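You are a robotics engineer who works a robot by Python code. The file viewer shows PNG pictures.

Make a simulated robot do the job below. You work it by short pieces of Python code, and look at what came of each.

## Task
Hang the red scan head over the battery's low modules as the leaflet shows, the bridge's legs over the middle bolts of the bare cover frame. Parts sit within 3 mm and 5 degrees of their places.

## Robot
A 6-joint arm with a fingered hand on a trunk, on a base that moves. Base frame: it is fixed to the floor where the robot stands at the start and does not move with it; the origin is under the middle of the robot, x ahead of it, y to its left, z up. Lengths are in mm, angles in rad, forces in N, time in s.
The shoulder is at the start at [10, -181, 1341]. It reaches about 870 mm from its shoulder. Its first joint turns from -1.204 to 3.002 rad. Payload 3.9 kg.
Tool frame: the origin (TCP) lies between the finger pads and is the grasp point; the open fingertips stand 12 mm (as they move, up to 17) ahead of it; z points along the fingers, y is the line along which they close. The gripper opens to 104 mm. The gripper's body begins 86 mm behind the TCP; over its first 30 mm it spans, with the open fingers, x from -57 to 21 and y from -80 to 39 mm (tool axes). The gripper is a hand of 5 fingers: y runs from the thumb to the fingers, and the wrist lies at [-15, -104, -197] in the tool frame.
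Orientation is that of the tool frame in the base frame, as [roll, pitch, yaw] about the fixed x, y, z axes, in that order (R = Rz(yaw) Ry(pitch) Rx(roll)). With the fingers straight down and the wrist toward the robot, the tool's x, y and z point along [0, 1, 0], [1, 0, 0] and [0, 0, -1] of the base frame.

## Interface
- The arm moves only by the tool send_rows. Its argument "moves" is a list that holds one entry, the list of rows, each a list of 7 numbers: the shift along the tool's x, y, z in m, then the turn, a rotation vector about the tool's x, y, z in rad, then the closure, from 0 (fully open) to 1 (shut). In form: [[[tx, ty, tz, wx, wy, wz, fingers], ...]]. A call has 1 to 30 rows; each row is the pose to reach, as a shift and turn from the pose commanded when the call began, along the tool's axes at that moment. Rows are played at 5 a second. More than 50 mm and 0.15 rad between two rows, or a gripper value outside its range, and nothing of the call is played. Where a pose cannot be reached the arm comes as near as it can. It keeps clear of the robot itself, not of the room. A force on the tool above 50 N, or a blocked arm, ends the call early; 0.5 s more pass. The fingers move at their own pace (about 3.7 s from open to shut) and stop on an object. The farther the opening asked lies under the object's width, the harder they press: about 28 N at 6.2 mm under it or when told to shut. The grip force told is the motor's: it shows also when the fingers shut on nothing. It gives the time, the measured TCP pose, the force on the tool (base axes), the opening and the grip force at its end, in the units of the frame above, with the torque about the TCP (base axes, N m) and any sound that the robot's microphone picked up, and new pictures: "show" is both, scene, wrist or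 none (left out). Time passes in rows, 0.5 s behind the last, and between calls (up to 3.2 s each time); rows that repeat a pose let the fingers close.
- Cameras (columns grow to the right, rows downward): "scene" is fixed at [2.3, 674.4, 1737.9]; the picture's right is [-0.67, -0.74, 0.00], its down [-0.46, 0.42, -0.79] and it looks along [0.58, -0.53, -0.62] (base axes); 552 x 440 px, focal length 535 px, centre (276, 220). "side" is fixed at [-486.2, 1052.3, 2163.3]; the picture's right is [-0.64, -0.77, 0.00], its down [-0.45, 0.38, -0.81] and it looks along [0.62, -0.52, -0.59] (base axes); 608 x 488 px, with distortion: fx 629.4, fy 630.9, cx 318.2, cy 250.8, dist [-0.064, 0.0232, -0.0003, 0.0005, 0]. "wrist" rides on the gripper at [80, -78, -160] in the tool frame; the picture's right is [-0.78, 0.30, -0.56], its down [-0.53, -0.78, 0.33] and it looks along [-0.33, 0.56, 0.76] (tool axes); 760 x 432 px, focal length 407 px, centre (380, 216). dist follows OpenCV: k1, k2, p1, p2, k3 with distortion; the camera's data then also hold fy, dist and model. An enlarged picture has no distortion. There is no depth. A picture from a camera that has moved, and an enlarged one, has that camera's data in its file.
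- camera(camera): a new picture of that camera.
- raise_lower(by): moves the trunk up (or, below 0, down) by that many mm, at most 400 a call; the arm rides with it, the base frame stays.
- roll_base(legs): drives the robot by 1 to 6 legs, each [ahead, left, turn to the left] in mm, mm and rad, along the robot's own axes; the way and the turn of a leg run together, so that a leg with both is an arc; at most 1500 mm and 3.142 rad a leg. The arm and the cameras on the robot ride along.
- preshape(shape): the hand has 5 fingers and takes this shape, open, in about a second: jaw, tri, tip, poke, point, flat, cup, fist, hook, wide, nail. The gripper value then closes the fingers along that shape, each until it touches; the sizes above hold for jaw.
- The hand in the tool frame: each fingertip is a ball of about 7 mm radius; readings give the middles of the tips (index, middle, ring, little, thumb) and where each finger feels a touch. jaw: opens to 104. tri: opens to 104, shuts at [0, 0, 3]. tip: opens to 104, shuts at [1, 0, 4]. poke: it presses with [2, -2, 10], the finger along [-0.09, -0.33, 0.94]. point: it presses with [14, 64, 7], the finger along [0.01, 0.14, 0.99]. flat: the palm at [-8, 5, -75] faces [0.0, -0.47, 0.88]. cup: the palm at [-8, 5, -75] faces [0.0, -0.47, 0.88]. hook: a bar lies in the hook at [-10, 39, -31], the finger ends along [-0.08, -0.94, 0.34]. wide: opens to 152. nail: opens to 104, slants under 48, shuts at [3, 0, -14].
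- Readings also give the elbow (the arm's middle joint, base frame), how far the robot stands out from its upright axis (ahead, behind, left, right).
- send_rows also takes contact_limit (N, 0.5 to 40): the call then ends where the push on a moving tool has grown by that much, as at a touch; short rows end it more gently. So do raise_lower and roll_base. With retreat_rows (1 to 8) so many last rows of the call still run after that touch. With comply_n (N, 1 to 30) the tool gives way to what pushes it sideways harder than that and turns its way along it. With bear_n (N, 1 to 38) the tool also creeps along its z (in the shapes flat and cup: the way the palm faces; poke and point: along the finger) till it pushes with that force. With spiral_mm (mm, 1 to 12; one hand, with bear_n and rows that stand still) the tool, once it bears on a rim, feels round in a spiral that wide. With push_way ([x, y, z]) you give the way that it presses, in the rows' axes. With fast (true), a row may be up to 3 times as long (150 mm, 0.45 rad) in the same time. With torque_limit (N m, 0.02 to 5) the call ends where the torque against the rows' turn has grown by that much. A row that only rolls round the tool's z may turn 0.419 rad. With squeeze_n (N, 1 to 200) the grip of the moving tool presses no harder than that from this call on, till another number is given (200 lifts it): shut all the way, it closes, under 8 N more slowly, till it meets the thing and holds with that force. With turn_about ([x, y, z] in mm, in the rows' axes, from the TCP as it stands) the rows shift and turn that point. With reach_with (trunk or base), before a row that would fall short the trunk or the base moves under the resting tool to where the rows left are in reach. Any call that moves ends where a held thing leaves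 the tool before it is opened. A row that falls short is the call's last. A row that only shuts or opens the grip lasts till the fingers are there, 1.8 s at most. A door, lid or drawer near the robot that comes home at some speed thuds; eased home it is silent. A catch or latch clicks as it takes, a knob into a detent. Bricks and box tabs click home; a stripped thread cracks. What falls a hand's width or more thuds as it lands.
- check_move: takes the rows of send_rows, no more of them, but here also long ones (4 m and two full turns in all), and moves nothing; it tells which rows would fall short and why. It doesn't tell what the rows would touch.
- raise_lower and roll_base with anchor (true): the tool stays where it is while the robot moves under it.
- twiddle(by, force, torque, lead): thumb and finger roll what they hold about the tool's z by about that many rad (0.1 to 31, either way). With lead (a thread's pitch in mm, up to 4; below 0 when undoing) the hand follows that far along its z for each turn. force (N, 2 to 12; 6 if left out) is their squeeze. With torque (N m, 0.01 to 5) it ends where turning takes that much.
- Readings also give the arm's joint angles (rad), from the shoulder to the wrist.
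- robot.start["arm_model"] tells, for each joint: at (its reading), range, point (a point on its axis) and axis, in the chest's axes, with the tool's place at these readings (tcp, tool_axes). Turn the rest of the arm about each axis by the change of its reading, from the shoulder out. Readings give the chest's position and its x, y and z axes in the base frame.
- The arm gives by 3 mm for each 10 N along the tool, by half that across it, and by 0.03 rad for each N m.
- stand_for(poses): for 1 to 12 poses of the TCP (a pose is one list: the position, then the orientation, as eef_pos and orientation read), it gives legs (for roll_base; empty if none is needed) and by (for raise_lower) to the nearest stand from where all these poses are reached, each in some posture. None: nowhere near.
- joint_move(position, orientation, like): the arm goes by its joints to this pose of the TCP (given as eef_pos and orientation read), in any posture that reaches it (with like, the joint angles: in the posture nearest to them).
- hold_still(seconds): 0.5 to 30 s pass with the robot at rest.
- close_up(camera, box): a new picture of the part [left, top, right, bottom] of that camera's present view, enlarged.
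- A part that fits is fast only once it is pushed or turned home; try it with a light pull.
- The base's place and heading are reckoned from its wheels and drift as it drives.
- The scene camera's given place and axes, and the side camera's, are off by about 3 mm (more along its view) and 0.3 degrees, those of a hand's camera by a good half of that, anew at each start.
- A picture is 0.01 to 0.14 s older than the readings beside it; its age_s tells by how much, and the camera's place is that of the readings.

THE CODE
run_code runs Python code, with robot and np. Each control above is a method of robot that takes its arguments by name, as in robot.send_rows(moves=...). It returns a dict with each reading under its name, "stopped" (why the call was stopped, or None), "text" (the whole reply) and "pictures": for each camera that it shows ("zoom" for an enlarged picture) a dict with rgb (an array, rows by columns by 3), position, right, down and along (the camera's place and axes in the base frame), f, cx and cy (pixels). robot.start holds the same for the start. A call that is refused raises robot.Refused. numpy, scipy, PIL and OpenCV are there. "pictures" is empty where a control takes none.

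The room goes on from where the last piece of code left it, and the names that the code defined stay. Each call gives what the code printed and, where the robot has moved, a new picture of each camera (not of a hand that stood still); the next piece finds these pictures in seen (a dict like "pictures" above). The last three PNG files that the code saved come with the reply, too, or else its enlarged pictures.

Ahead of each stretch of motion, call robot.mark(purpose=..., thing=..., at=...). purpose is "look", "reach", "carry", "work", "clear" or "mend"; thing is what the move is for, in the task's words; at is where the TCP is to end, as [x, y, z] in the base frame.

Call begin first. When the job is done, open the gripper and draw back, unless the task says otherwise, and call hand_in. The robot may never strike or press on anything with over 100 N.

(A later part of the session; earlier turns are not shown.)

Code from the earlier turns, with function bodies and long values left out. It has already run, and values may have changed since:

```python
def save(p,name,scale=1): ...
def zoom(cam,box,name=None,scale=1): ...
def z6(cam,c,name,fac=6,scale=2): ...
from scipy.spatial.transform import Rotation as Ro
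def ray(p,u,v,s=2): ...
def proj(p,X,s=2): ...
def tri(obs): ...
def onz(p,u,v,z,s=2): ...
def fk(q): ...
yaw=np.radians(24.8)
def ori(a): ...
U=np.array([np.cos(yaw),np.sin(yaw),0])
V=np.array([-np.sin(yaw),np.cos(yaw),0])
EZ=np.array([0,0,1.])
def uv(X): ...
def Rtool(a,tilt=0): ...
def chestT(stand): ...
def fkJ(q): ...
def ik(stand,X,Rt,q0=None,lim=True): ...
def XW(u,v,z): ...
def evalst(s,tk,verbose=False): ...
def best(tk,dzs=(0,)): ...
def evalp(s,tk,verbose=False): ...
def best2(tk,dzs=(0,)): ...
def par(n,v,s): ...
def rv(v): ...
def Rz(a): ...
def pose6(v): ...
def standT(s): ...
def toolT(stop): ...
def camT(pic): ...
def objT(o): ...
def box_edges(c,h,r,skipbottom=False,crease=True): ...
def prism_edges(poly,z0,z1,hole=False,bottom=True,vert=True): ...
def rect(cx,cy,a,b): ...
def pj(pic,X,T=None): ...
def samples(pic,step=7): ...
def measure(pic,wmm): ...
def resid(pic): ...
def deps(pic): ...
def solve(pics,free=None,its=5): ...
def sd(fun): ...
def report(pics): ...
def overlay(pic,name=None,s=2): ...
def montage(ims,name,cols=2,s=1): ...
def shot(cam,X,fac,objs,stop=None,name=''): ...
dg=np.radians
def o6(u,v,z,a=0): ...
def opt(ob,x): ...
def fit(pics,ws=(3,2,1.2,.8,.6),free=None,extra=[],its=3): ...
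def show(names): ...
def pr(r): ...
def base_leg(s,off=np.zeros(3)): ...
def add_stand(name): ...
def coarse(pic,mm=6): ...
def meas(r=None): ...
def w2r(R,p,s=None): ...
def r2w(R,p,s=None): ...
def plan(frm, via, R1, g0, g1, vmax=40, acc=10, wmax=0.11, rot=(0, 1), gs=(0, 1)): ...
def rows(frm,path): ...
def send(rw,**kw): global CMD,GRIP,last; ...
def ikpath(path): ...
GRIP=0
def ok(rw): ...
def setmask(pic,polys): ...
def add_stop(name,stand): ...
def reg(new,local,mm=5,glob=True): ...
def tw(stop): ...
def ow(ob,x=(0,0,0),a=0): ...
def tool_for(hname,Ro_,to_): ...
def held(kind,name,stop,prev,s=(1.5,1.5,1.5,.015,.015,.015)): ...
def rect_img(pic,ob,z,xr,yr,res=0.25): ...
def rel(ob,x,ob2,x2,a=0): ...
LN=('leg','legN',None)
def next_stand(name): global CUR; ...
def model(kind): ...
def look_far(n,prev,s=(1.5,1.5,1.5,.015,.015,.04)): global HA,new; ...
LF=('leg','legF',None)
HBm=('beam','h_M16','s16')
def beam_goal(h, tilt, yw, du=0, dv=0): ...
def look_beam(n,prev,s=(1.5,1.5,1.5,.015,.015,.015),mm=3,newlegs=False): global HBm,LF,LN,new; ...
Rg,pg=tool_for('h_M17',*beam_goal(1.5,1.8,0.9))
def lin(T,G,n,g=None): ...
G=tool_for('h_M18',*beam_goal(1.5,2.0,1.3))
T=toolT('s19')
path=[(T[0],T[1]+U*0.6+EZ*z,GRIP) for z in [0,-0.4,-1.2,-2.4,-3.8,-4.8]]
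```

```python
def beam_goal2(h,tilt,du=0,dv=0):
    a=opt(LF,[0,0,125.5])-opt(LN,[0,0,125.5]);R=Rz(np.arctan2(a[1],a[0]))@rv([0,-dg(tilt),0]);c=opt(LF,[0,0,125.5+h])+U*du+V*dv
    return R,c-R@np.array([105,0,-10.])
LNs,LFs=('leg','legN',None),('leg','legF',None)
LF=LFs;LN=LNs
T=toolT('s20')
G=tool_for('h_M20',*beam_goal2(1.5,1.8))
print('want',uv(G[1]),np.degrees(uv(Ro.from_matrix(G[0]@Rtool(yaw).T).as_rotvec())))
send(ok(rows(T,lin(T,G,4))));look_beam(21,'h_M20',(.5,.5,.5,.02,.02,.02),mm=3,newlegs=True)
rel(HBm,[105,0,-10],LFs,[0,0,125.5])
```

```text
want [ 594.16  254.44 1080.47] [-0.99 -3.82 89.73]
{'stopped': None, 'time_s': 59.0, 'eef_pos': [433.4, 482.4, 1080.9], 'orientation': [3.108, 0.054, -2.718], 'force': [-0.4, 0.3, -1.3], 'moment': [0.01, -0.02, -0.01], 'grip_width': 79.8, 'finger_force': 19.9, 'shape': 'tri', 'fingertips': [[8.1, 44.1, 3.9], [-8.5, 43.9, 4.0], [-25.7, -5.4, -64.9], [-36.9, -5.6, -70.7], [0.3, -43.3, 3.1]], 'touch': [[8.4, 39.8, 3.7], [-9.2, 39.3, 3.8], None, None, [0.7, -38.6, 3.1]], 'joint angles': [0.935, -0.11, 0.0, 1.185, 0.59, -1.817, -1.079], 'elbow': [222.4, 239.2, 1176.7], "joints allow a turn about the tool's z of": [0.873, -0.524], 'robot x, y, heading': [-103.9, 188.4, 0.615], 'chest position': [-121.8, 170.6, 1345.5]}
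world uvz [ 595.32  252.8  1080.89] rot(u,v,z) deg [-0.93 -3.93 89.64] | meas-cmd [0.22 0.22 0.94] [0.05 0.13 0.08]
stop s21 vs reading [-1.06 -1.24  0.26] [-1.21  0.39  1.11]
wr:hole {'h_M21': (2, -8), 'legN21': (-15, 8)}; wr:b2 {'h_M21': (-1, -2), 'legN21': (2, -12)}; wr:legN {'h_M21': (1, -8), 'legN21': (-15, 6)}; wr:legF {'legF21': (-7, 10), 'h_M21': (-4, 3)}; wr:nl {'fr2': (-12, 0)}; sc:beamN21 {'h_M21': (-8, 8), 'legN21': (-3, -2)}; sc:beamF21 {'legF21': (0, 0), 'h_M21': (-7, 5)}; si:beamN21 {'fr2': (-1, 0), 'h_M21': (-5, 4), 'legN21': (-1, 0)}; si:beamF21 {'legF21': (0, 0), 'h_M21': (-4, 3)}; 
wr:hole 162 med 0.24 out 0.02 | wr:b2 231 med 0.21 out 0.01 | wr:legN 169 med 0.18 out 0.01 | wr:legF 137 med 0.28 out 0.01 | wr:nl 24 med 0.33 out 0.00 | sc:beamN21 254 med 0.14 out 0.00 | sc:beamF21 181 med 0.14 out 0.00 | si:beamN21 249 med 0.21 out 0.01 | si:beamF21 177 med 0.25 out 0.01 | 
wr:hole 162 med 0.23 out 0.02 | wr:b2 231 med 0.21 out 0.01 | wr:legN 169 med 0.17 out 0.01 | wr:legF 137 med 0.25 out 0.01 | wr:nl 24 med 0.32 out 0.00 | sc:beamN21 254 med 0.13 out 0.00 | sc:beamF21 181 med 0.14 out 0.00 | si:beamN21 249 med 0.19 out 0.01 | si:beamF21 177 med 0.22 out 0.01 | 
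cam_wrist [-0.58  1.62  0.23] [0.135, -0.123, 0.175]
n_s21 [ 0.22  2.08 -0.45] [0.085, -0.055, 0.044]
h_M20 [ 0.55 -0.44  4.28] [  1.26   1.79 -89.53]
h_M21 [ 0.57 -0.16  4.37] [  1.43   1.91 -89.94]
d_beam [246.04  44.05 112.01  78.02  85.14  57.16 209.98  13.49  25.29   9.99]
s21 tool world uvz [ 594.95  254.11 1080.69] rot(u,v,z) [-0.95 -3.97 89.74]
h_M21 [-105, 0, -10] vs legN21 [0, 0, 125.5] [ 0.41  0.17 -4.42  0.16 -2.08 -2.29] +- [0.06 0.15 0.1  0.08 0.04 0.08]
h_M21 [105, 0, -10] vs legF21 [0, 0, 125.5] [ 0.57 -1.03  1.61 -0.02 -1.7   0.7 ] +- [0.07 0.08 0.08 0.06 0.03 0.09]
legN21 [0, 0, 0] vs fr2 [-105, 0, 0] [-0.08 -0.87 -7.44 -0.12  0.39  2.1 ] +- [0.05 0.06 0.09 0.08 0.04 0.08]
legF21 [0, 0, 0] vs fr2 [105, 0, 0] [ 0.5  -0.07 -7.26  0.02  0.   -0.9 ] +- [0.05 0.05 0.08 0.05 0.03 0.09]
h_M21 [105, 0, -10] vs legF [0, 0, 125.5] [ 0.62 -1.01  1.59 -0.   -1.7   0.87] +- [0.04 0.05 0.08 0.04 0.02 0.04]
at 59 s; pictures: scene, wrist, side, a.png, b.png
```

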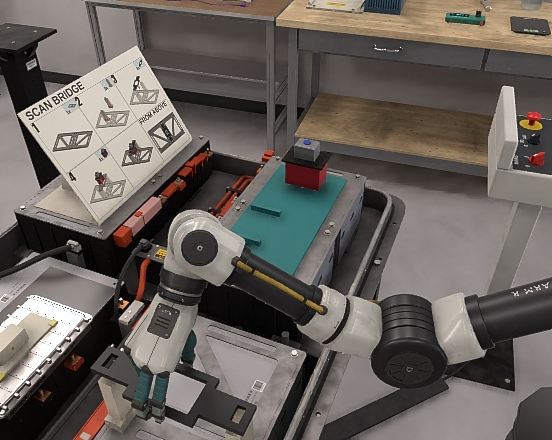

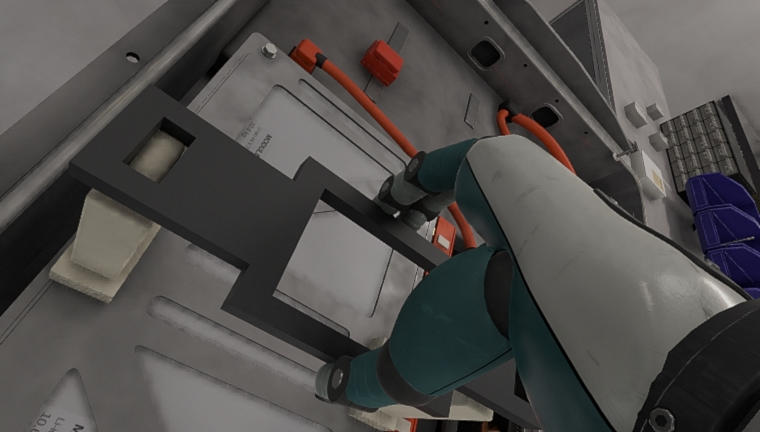

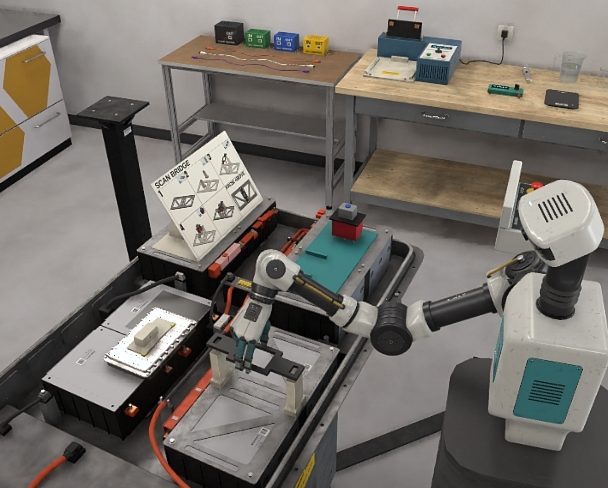

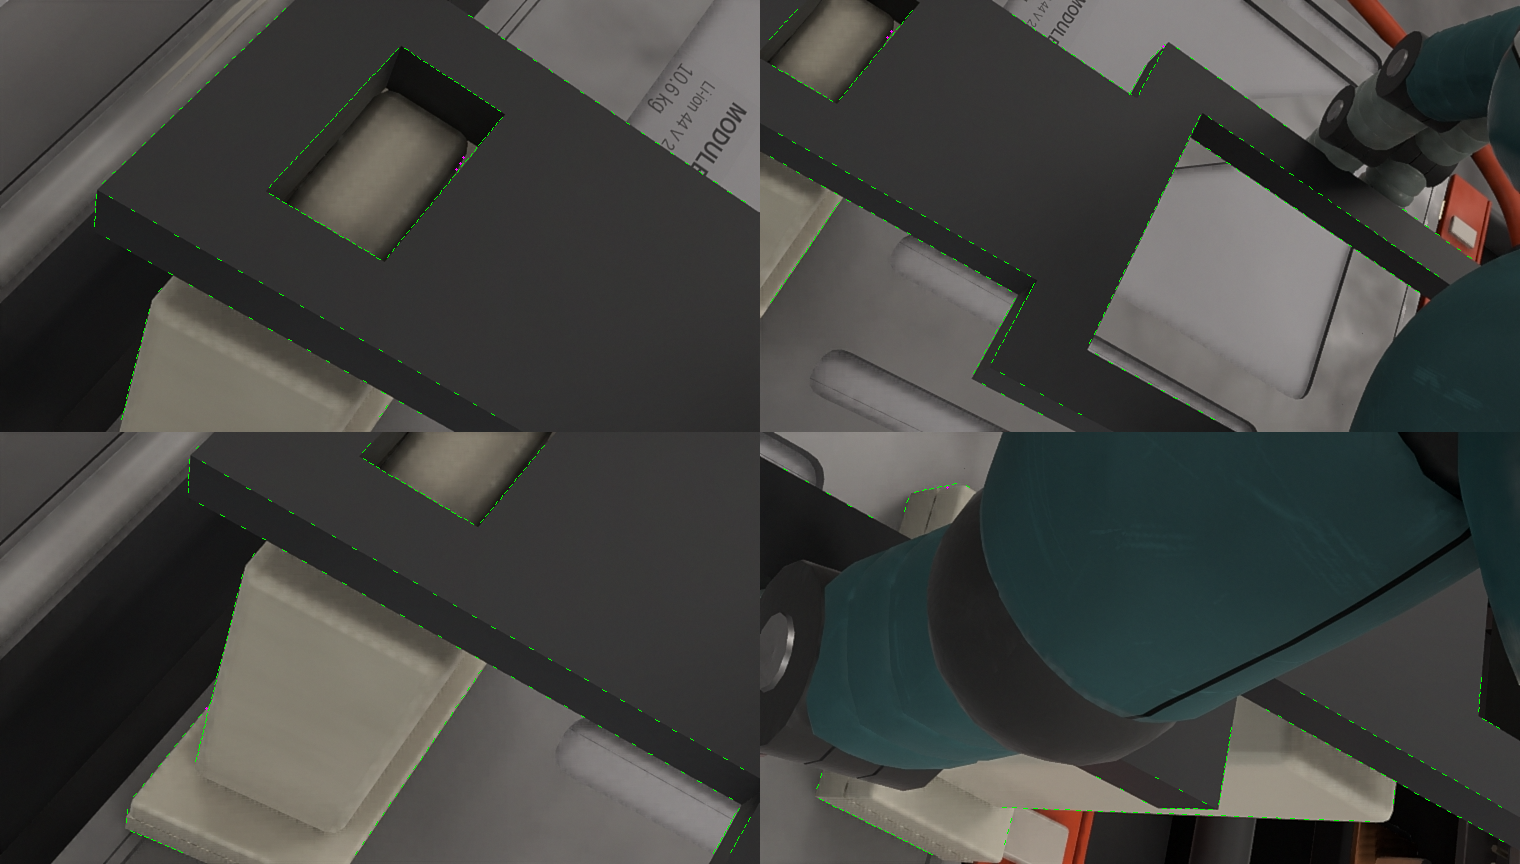

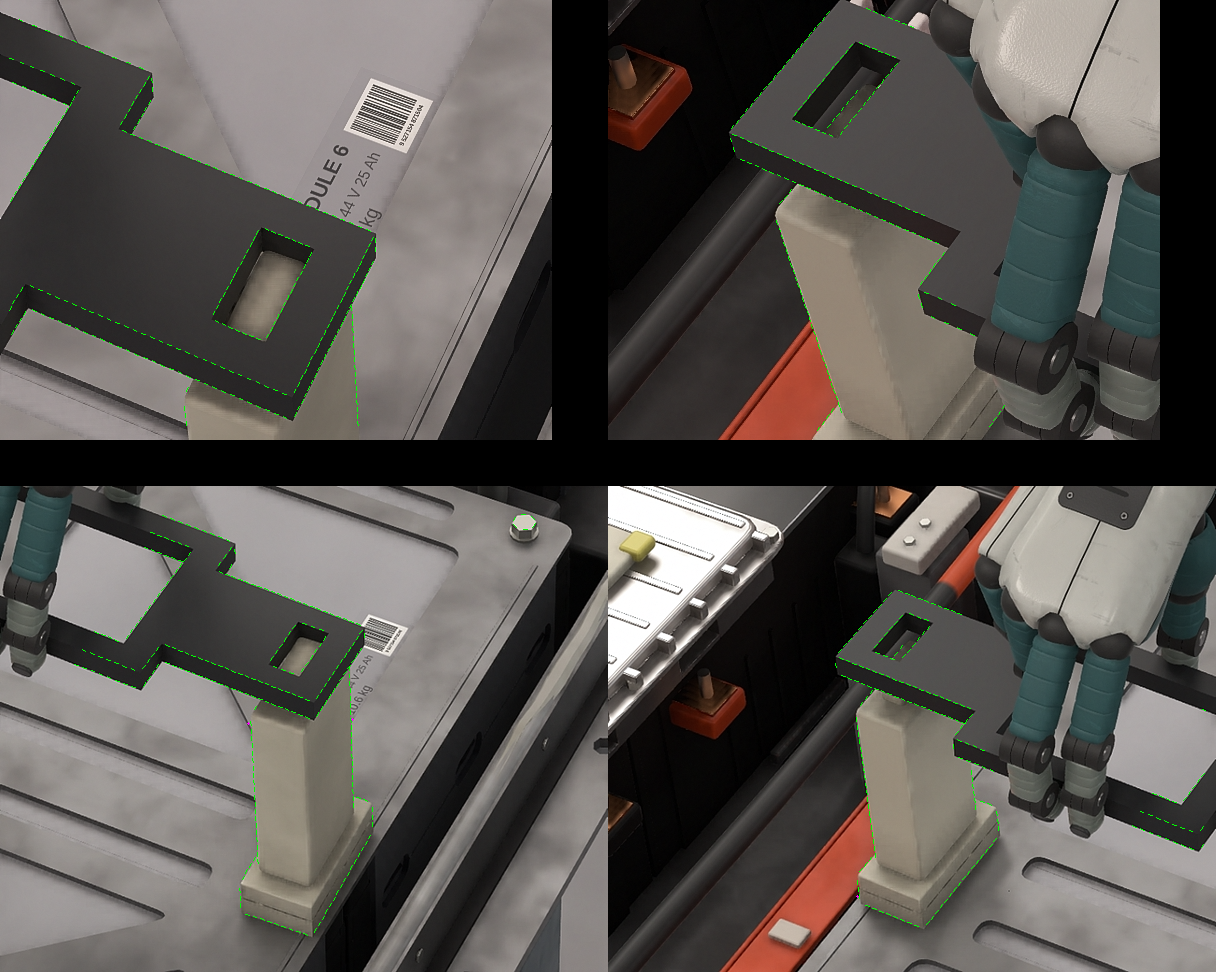

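```python
LF=LFs;LN=LNs
T=toolT('s21')
G=tool_for('h_M21',*beam_goal2(0.7,1.6,du=-0.1))
print('want',uv(G[1]),np.degrees(uv(Ro.from_matrix(G[0]@Rtool(yaw).T).as_rotvec())))
send(ok(rows(T,lin(T,G,2))));look_beam(22,'h_M21',(.5,.5,.5,.02,.02,.02),mm=3,newlegs=True)
rel(HBm,[105,0,-10],LFs,[0,0,125.5])
```

```text
want [ 594.24  254.39 1079.98] [-0.88 -3.88 90.13]
{'stopped': None, 'time_s': 59.6, 'eef_pos': [433.2, 483.5, 1080.0], 'orientation': [3.108, 0.054, -2.718], 'force': [0.1, 0.1, -1.5], 'moment': [-0.03, 0.0, 0.02], 'grip_width': 79.8, 'finger_force': 20.2, 'shape': 'tri', 'fingertips': [[8.1, 44.1, 3.9], [-8.5, 43.9, 4.0], [-25.7, -5.4, -64.9], [-36.9, -5.6, -70.7], [0.3, -43.3, 3.1]], 'touch': [[8.3, 39.4, 4.2], [-9.2, 39.0, 3.9], None, None, [0.0, -38.8, 2.3]], 'joint angles': [0.93, -0.11, 0.0, 1.19, 0.588, -1.817, -1.079], 'elbow': [219.3, 238.1, 1174.6], "joints allow a turn about the tool's z of": [0.873, -0.524], 'robot x, y, heading': [-103.9, 188.4, 0.615], 'chest position': [-121.8, 170.5, 1345.5]}
world uvz [ 595.64  254.07 1079.98] rot(u,v,z) deg [-0.93 -3.94 89.63] | meas-cmd [1.21 1.02 0.75] [ 0.07  0.03 -0.32]
stop s22 vs reading [-1.99 -0.31 -1.14] [-1.45 -0.23  0.44]
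wr:hole {'h_M22': (1, -2), 'legN22': (-1, -2)}; wr:b2 {'h_M22': (1, 0), 'legN22': (0, -2)}; wr:legN {'h_M22': (1, -2), 'legN22': (0, -3)}; wr:legF {'legF22': (-4, -2), 'h_M22': (-3, 0)}; wr:nl {'fr2': (-1, 2)}; sc:beamN22 {'h_M22': (-1, -7), 'legN22': (-1, -12)}; sc:beamF22 {'legF22': (0, 1), 'h_M22': (-1, -2)}; si:beamN22 {'fr2': (-1, 0), 'h_M22': (-1, -4), 'legN22': (-1, 0)}; si:beamF22 {'legF22': (0, 0), 'h_M22': (-1, -2)}; 
wr:hole 166 med 0.20 out 0.01 | wr:b2 234 med 0.20 out 0.01 | wr:legN 170 med 0.15 out 0.01 | wr:legF 139 med 0.18 out 0.01 | wr:nl 24 med 0.46 out 0.00 | sc:beamN22 255 med 0.17 out 0.00 | sc:beamF22 162 med 0.15 out 0.00 | si:beamN22 247 med 0.25 out 0.02 | si:beamF22 171 med 0.20 out 0.01 | 
wr:hole 166 med 0.19 out 0.01 | wr:b2 234 med 0.20 out 0.01 | wr:legN 170 med 0.14 out 0.01 | wr:legF 139 med 0.18 out 0.01 | wr:nl 24 med 0.45 out 0.00 | sc:beamN22 255 med 0.16 out 0.00 | sc:beamF22 162 med 0.15 out 0.00 | si:beamN22 247 med 0.23 out 0.02 | si:beamF22 171 med 0.18 out 0.01 | 
cam_wrist [-0.58  1.64  0.21] [0.138, -0.122, 0.172]
n_s22 [ 0.51 -0.24  0.79] [0.049, 0.01, 0.081]
h_M21 [ 0.55 -0.15  4.39] [  1.43   1.9  -89.93]
h_M22 [ 0.55 -0.22  4.39] [  1.84   1.89 -89.91]
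d_beam [246.04  44.05 112.01  78.02  85.14  57.17 209.98  13.49  25.3   10.  ]
s22 tool world uvz [ 594.09  254.15 1079.67] rot(u,v,z) [-0.94 -3.9  89.74]
h_M22 [-105, 0, -10] vs legN22 [0, 0, 125.5] [ 0.43  0.14 -4.53  0.14 -1.2  -2.24] +- [0.06 0.14 0.1  0.08 0.04 0.09]
h_M22 [105, 0, -10] vs legF22 [0, 0, 125.5] [-0.33 -0.92 -0.22 -0.03 -1.27  0.77] +- [0.09 0.07 0.08 0.05 0.05 0.1 ]
legN22 [0, 0, 0] vs fr2 [-105, 0, 0] [-0.06 -0.87 -7.5  -0.13 -0.03  2.08] +- [0.05 0.06 0.09 0.08 0.04 0.09]
legF22 [0, 0, 0] vs fr2 [105, 0, 0] [ 0.49 -0.08 -7.29  0.01  0.04 -0.92] +- [0.05 0.05 0.08 0.05 0.04 0.11]
h_M22 [105, 0, -10] vs legF [0, 0, 125.5] [-0.22 -0.91 -0.27 -0.02 -1.24  0.9 ] +- [0.04 0.05 0.09 0.04 0.02 0.04]
at 60 s; pictures: scene, wrist, side, a.png, b.png
```

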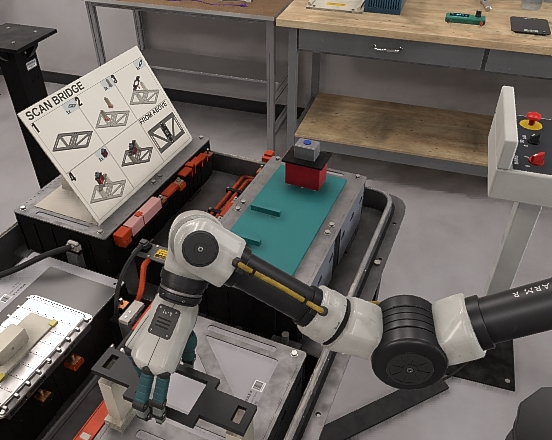

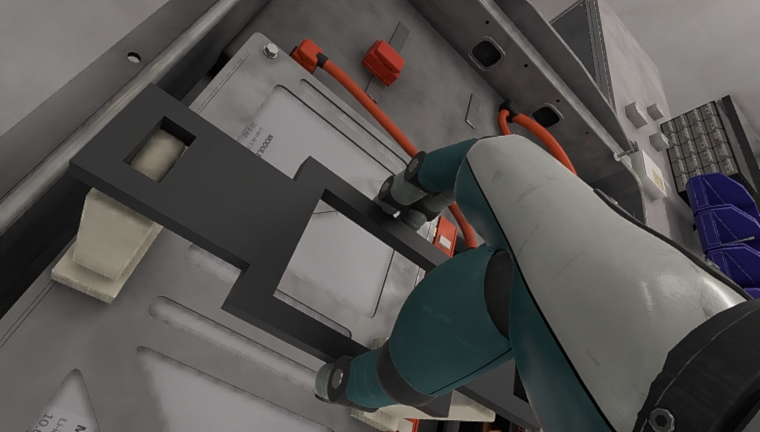

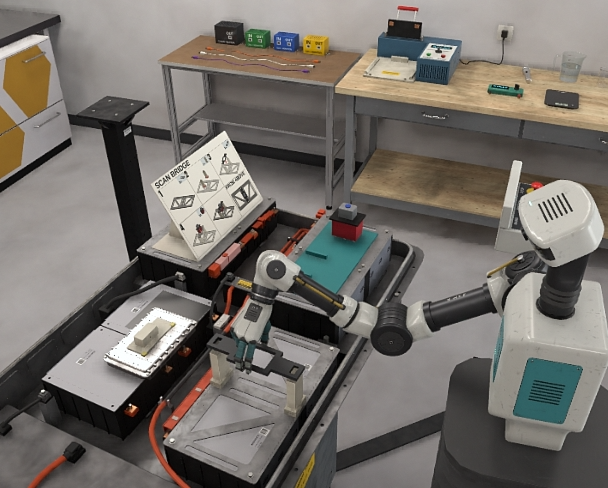

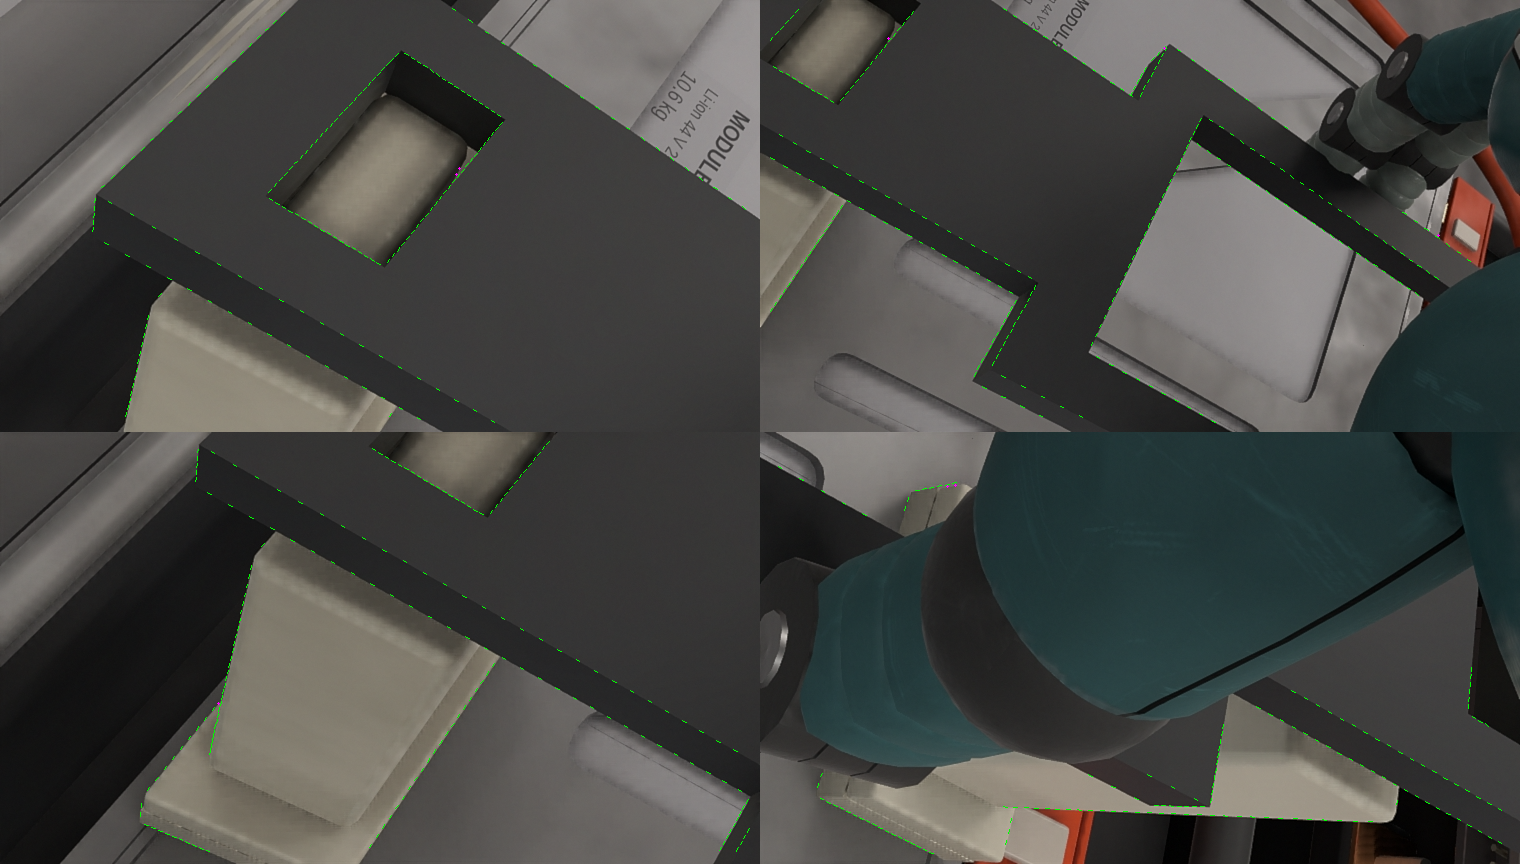

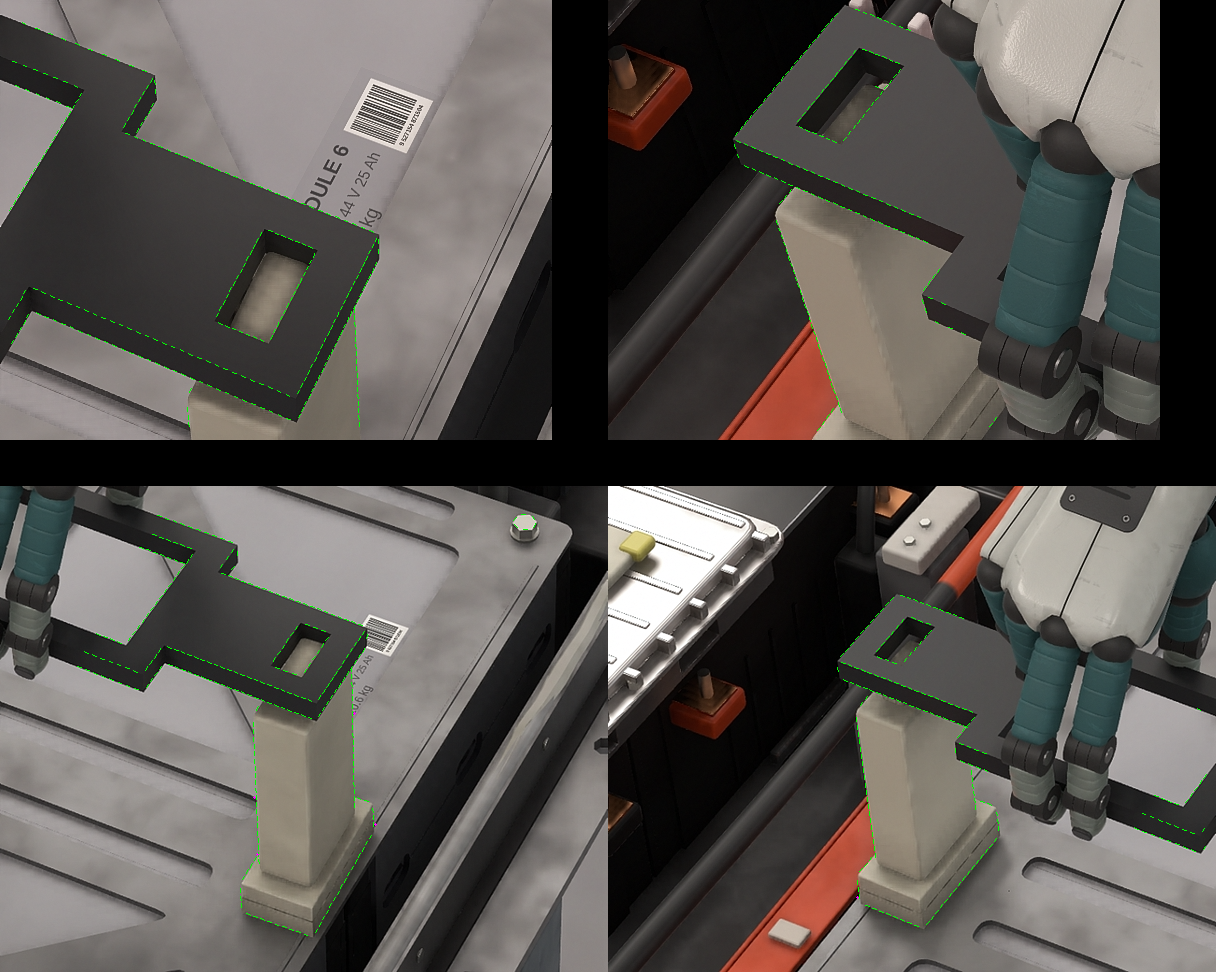

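```python
LF=LFs;LN=LNs
T=toolT('s22');c=opt(LN,[0,0,125])
path=[(Rz(dg(a))@T[0],c+Rz(dg(a))@(T[1]-c)+EZ*z,GRIP) for a,z in [(.15,0),(.28,-.2),(.34,-.6),(.34,-1.4),(.34,-2.6)]]
send(ok(rows(T,path)));look_beam(23,'h_M22',(.5,.5,.5,.02,.02,.02),mm=3,newlegs=True)
rel(HBm,[105,0,-10],LFs,[0,0,125.5])
```

```text
{'stopped': None, 'time_s': 61.1, 'eef_pos': [432.7, 484.9, 1077.1], 'orientation': [3.107, 0.052, -2.708], 'force': [1.0, -0.1, -1.1], 'moment': [-0.02, 0.0, 0.02], 'grip_width': 79.8, 'finger_force': 19.5, 'shape': 'tri', 'fingertips': [[8.1, 44.1, 3.9], [-8.5, 43.9, 4.0], [-25.7, -5.4, -64.9], [-36.9, -5.6, -70.7], [0.3, -43.3, 3.1]], 'touch': [[7.8, 38.7, 4.3], [-8.5, 38.7, 4.6], None, None, [-0.1, -39.0, 3.6]], 'joint angles': [0.934, -0.11, 0.0, 1.178, 0.592, -1.815, -1.089], 'elbow': [222.1, 239.0, 1176.6], "joints allow a turn about the tool's z of": [0.873, -0.524], 'robot x, y, heading': [-103.9, 188.4, 0.615], 'chest position': [-121.7, 170.6, 1345.5]}
world uvz [ 595.79  255.52 1077.12] rot(u,v,z) deg [-0.78 -3.9  90.2 ] | meas-cmd [1.34 1.88 0.45] [ 0.12  0.15 -0.08]
stop s23 vs reading [-0.58 -1.58  1.19] [ 0.4  -0.49  0.06]
wr:hole {'h_M23': (1, -1), 'legN23': (3, -2)}; wr:b2 {'h_M23': (0, 0), 'legN23': (6, -6)}; wr:legN {'h_M23': (1, -1), 'legN23': (1, 2)}; wr:legF {'h_M23': (-2, 0), 'legF23': (4, 4)}; wr:nl {'fr2': (4, 0)}; sc:beamN23 {'h_M23': (-1, 3), 'legN23': (-1, -2)}; sc:beamF23 {'h_M23': (-1, 4), 'legF23': (0, 1)}; si:beamN23 {'h_M23': (-1, 2), 'fr2': (-1, 0), 'legN23': (-1, 0)}; si:beamF23 {'h_M23': (-1, 2), 'legF23': (0, 0)}; 
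wr:hole 161 med 0.24 out 0.01 | wr:b2 233 med 0.20 out 0.01 | wr:legN 168 med 0.18 out 0.00 | wr:legF 142 med 0.18 out 0.01 | wr:nl 24 med 0.44 out 0.00 | sc:beamN23 251 med 0.11 out 0.00 | sc:beamF23 166 med 0.13 out 0.00 | si:beamN23 245 med 0.23 out 0.01 | si:beamF23 174 med 0.19 out 0.01 | 
wr:hole 161 med 0.23 out 0.01 | wr:b2 233 med 0.20 out 0.01 | wr:legN 168 med 0.17 out 0.00 | wr:legF 142 med 0.18 out 0.01 | wr:nl 24 med 0.44 out 0.00 | sc:beamN23 251 med 0.11 out 0.00 | sc:beamF23 166 med 0.14 out 0.00 | si:beamN23 245 med 0.21 out 0.01 | si:beamF23 174 med 0.18 out 0.01 | 
cam_wrist [-0.56  1.64  0.22] [0.138, -0.126, 0.172]
n_s23 [-0.27  0.45 -0.67] [-0.092, 0.03, 0.039]
h_M22 [ 0.56 -0.23  4.38] [  1.85   1.9  -89.91]
h_M23 [ 0.57 -0.23  4.37] [  1.92   1.88 -89.97]
d_beam [246.04  44.05 112.01  78.02  85.14  57.17 209.98  13.5   25.3   10.  ]
s23 tool world uvz [ 594.51  254.88 1077.61] rot(u,v,z) [-0.8  -3.83 90.25]
h_M23 [-105, 0, -10] vs legN23 [0, 0, 125.5] [ 0.53  0.04 -6.24  0.2  -1.12 -1.82] +- [0.06 0.14 0.1  0.08 0.04 0.09]
h_M23 [105, 0, -10] vs legF23 [0, 0, 125.5] [ 0.04  0.65 -2.73  0.02 -1.09  1.14] +- [0.09 0.08 0.08 0.06 0.04 0.1 ]
legN23 [0, 0, 0] vs fr2 [-105, 0, 0] [-0.02 -0.88 -7.47 -0.14  0.09  2.12] +- [0.05 0.06 0.09 0.08 0.04 0.09]
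legF23 [0, 0, 0] vs fr2 [105, 0, 0] [ 0.48 -0.08 -7.24  0.01  0.07 -0.84] +- [0.05 0.05 0.08 0.05 0.04 0.11]
h_M23 [105, 0, -10] vs legF [0, 0, 125.5] [ 0.21  0.68 -2.73  0.03 -1.03  1.36] +- [0.04 0.05 0.08 0.04 0.02 0.04]
at 61 s; pictures: scene, wrist, side, a.png, b.png
```

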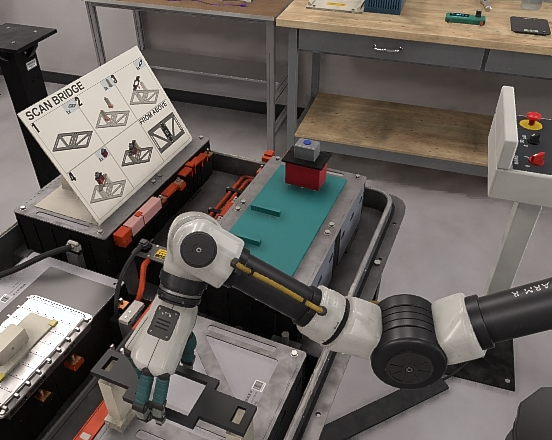

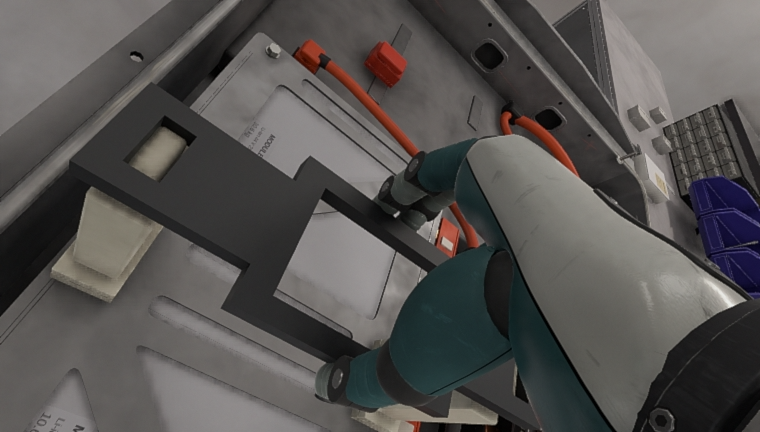

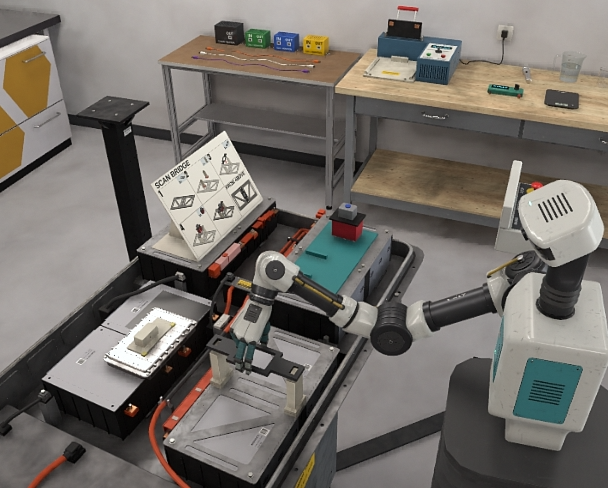

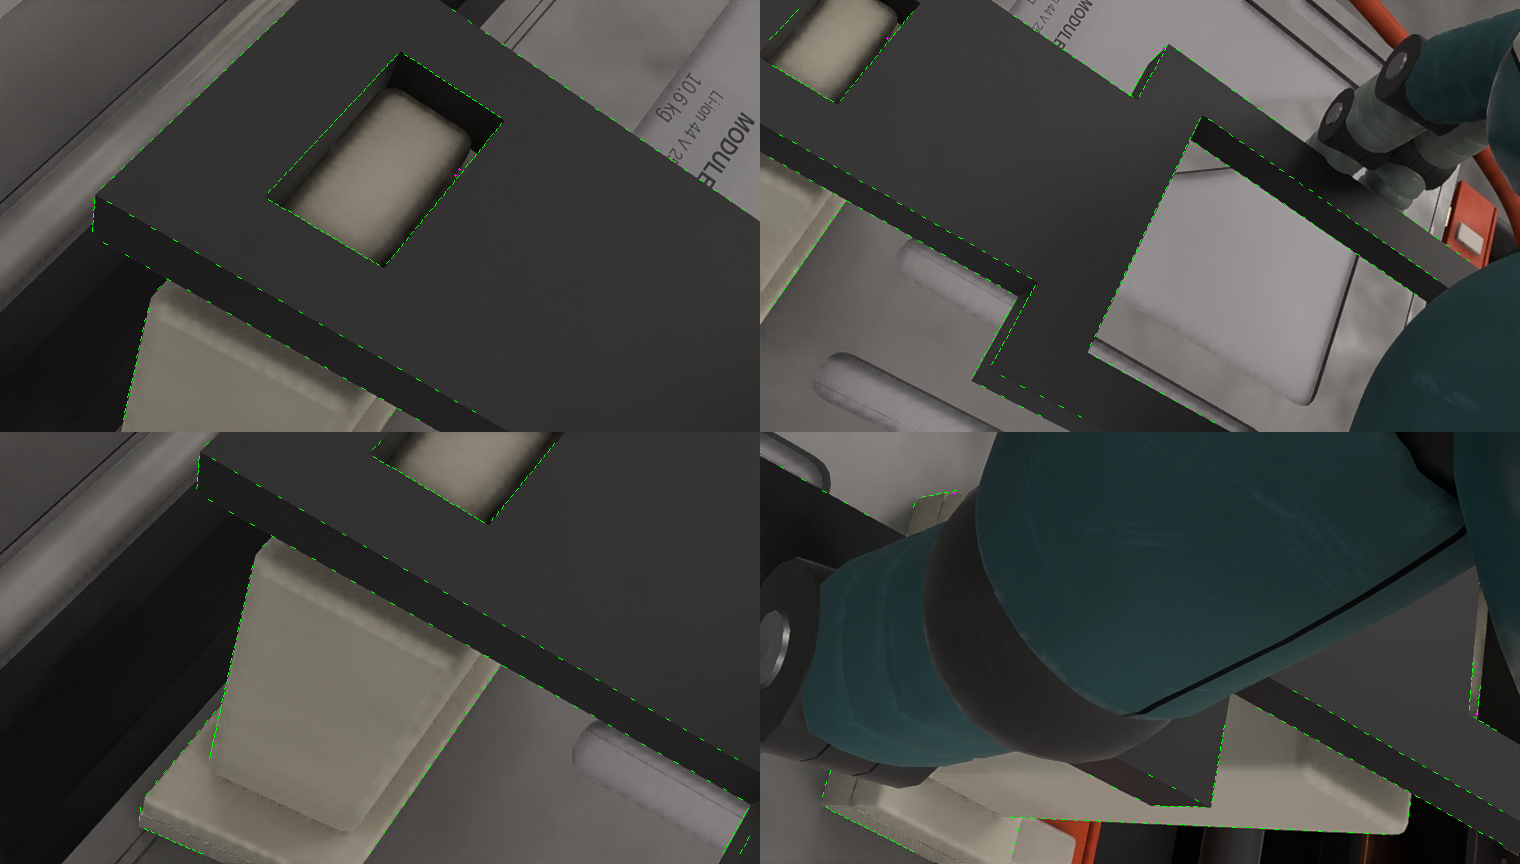

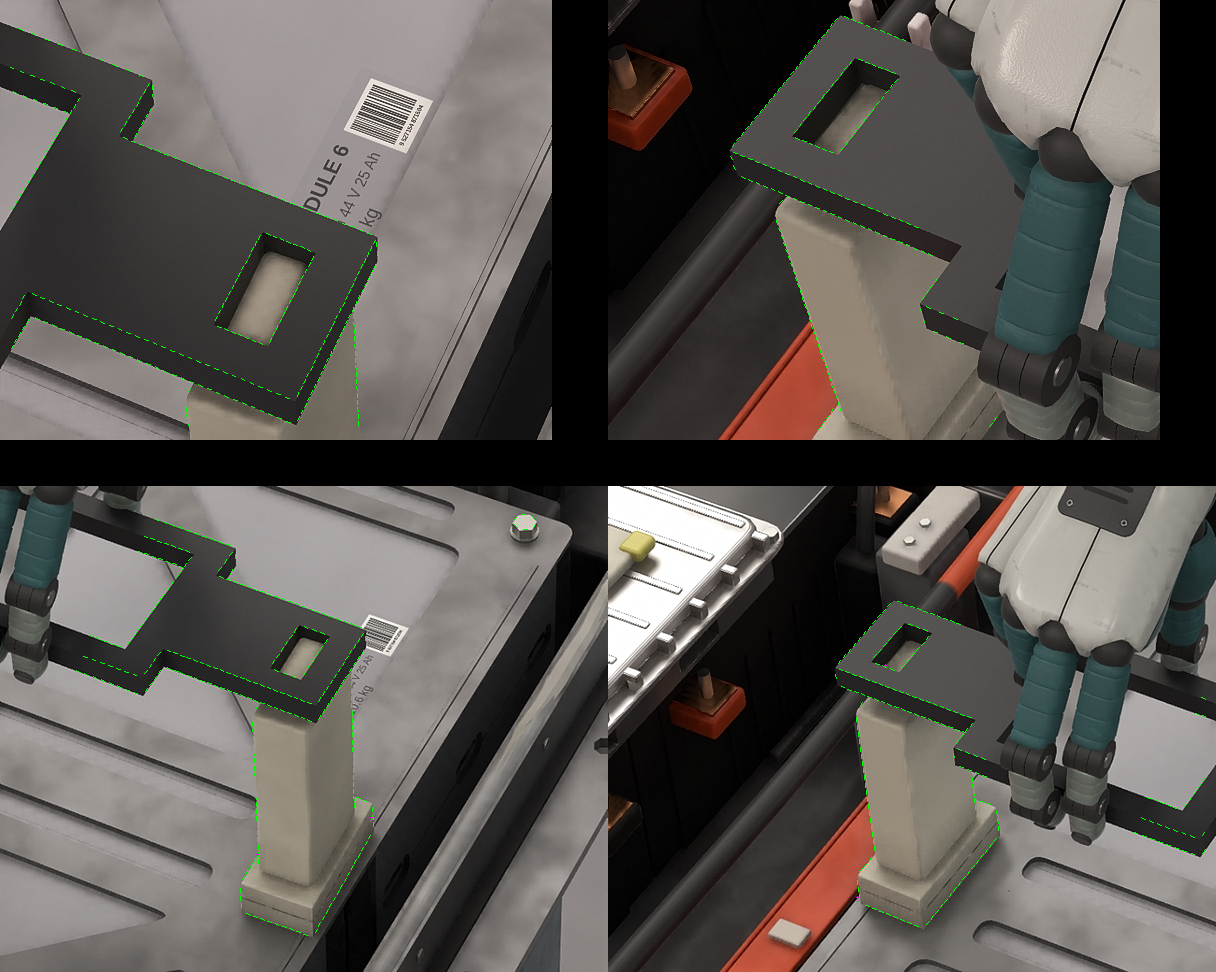

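```python
LF=LFs;LN=LNs
T=toolT('s23')
path=[(rv(V*dg(1.0)*a)@T[0],T[1]-(U*0.3+V*0.35)*a+EZ*z,GRIP) for a,z in [(.25,-1.5),(.6,-3.5),(.9,-5.5),(1,-7.5),(1,-9),(1,-10.2),(1,-11.2),(1,-12),(1,-12.8),(1,-13.5)]]
send(ok(rows(T,path)),contact_limit=5);look_beam(24,'h_M23',(1,1,1,.02,.02,.02),mm=3,newlegs=True)
```

```text
{'stopped': None, 'time_s': 63.3, 'eef_pos': [432.2, 483.6, 1066.1], 'orientation': [3.106, 0.042, -2.705], 'force': [-0.4, -1.4, 3.5], 'moment': [0.01, 0.02, -0.08], 'grip_width': 79.5, 'finger_force': 20.3, 'shape': 'tri', 'fingertips': [[8.1, 44.1, 3.9], [-8.5, 43.9, 4.0], [-25.7, -5.4, -64.9], [-36.9, -5.6, -70.7], [0.2, -43.9, 3.7]], 'touch': [[7.6, 39.3, 4.2], [-8.7, 39.0, 3.6], None, None, [0.1, -38.6, 2.2]], 'joint angles': [0.93, -0.106, 0.0, 1.147, 0.593, -1.796, -1.107], 'elbow': [222.0, 239.9, 1172.8], "joints allow a turn about the tool's z of": [0.873, -0.524], 'robot x, y, heading': [-103.9, 188.4, 0.615], 'chest position': [-123.4, 170.8, 1347.3]}
world uvz [ 594.76  254.58 1066.09] rot(u,v,z) deg [-0.28 -3.5  90.37] | meas-cmd [0.6  1.27 2.95] [ 0.18 -0.28  0.09]
stop s24 vs reading [-0.76 -1.56 -0.06] [-3.11 -1.19  0.91]
wr:hole {'h_M24': (3, -4), 'legN24': (-8, 2)}; wr:b2 {'h_M24': (3, 0), 'legN24': (3, -8)}; wr:legN {'h_M24': (3, -3), 'legN24': (-8, 4)}; wr:legF {'h_M24': (1, 3), 'legF24': (-5, 6)}; wr:nl {'fr2': (-5, 5)}; sc:beamN24 {'h_M24': (-5, -1), 'legN24': (0, 1)}; sc:beamF24 {'h_M24': (-5, 2), 'legF24': (0, 1)}; si:beamN24 {'h_M24': (-3, -1), 'fr2': (0, -1), 'legN24': (0, -1)}; si:beamF24 {'h_M24': (-3, 1), 'legF24': (0, 0)}; 
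wr:hole 170 med 0.13 out 0.05 | wr:b2 238 med 0.21 out 0.03 | wr:legN 166 med 0.11 out 0.07 | wr:legF 109 med 0.11 out 0.00 | wr:nl 24 med 0.37 out 0.00 | sc:beamN24 211 med 0.16 out 0.00 | sc:beamF24 146 med 0.15 out 0.00 | si:beamN24 217 med 0.24 out 0.02 | si:beamF24 151 med 0.26 out 0.02 | 
wr:hole 170 med 0.12 out 0.05 | wr:b2 238 med 0.21 out 0.03 | wr:legN 166 med 0.11 out 0.07 | wr:legF 109 med 0.11 out 0.00 | wr:nl 24 med 0.37 out 0.00 | sc:beamN24 211 med 0.16 out 0.00 | sc:beamF24 146 med 0.15 out 0.00 | si:beamN24 217 med 0.24 out 0.02 | si:beamF24 151 med 0.26 out 0.02 | 
cam_wrist [-0.56  1.66  0.24] [0.144, -0.125, 0.167]
n_s24 [0.03 1.04 0.18] [0.078, -0.002, 0.088]
h_M23 [ 0.57 -0.25  4.36] [  1.92   1.88 -89.96]
h_M24 [ 0.45 -0.57  4.81] [  2.39   1.91 -90.02]
d_beam [246.04  44.05 112.01  78.02  85.15  57.17 209.98  13.5   25.3    9.99]
s24 tool world uvz [ 593.88  254.47 1066.22] rot(u,v,z) [-0.39 -3.42 90.51]
h_M24 [-105, 0, -10] vs legN24 [0, 0, 125.5] [  0.39  -0.59 -15.45   0.02  -0.01  -1.53] +- [0.03 0.05 0.07 0.05 0.02 0.07]
h_M24 [105, 0, -10] vs legF24 [0, 0, 125.5] [ -0.26   0.5  -15.42   0.01  -0.06   1.53] +- [0.07 0.07 0.08 0.05 0.04 0.11]
legN24 [0, 0, 0] vs fr2 [-105, 0, 0] [-0.07 -0.91 -7.4  -0.01 -0.03  2.05] +- [0.05 0.06 0.08 0.04 0.02 0.08]
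legF24 [0, 0, 0] vs fr2 [105, 0, 0] [ 0.47 -0.06 -7.29 -0.    0.02 -1.01] +- [0.06 0.06 0.08 0.04 0.04 0.11]
at 63 s; pictures: scene, wrist, side, a.png, b.png
```

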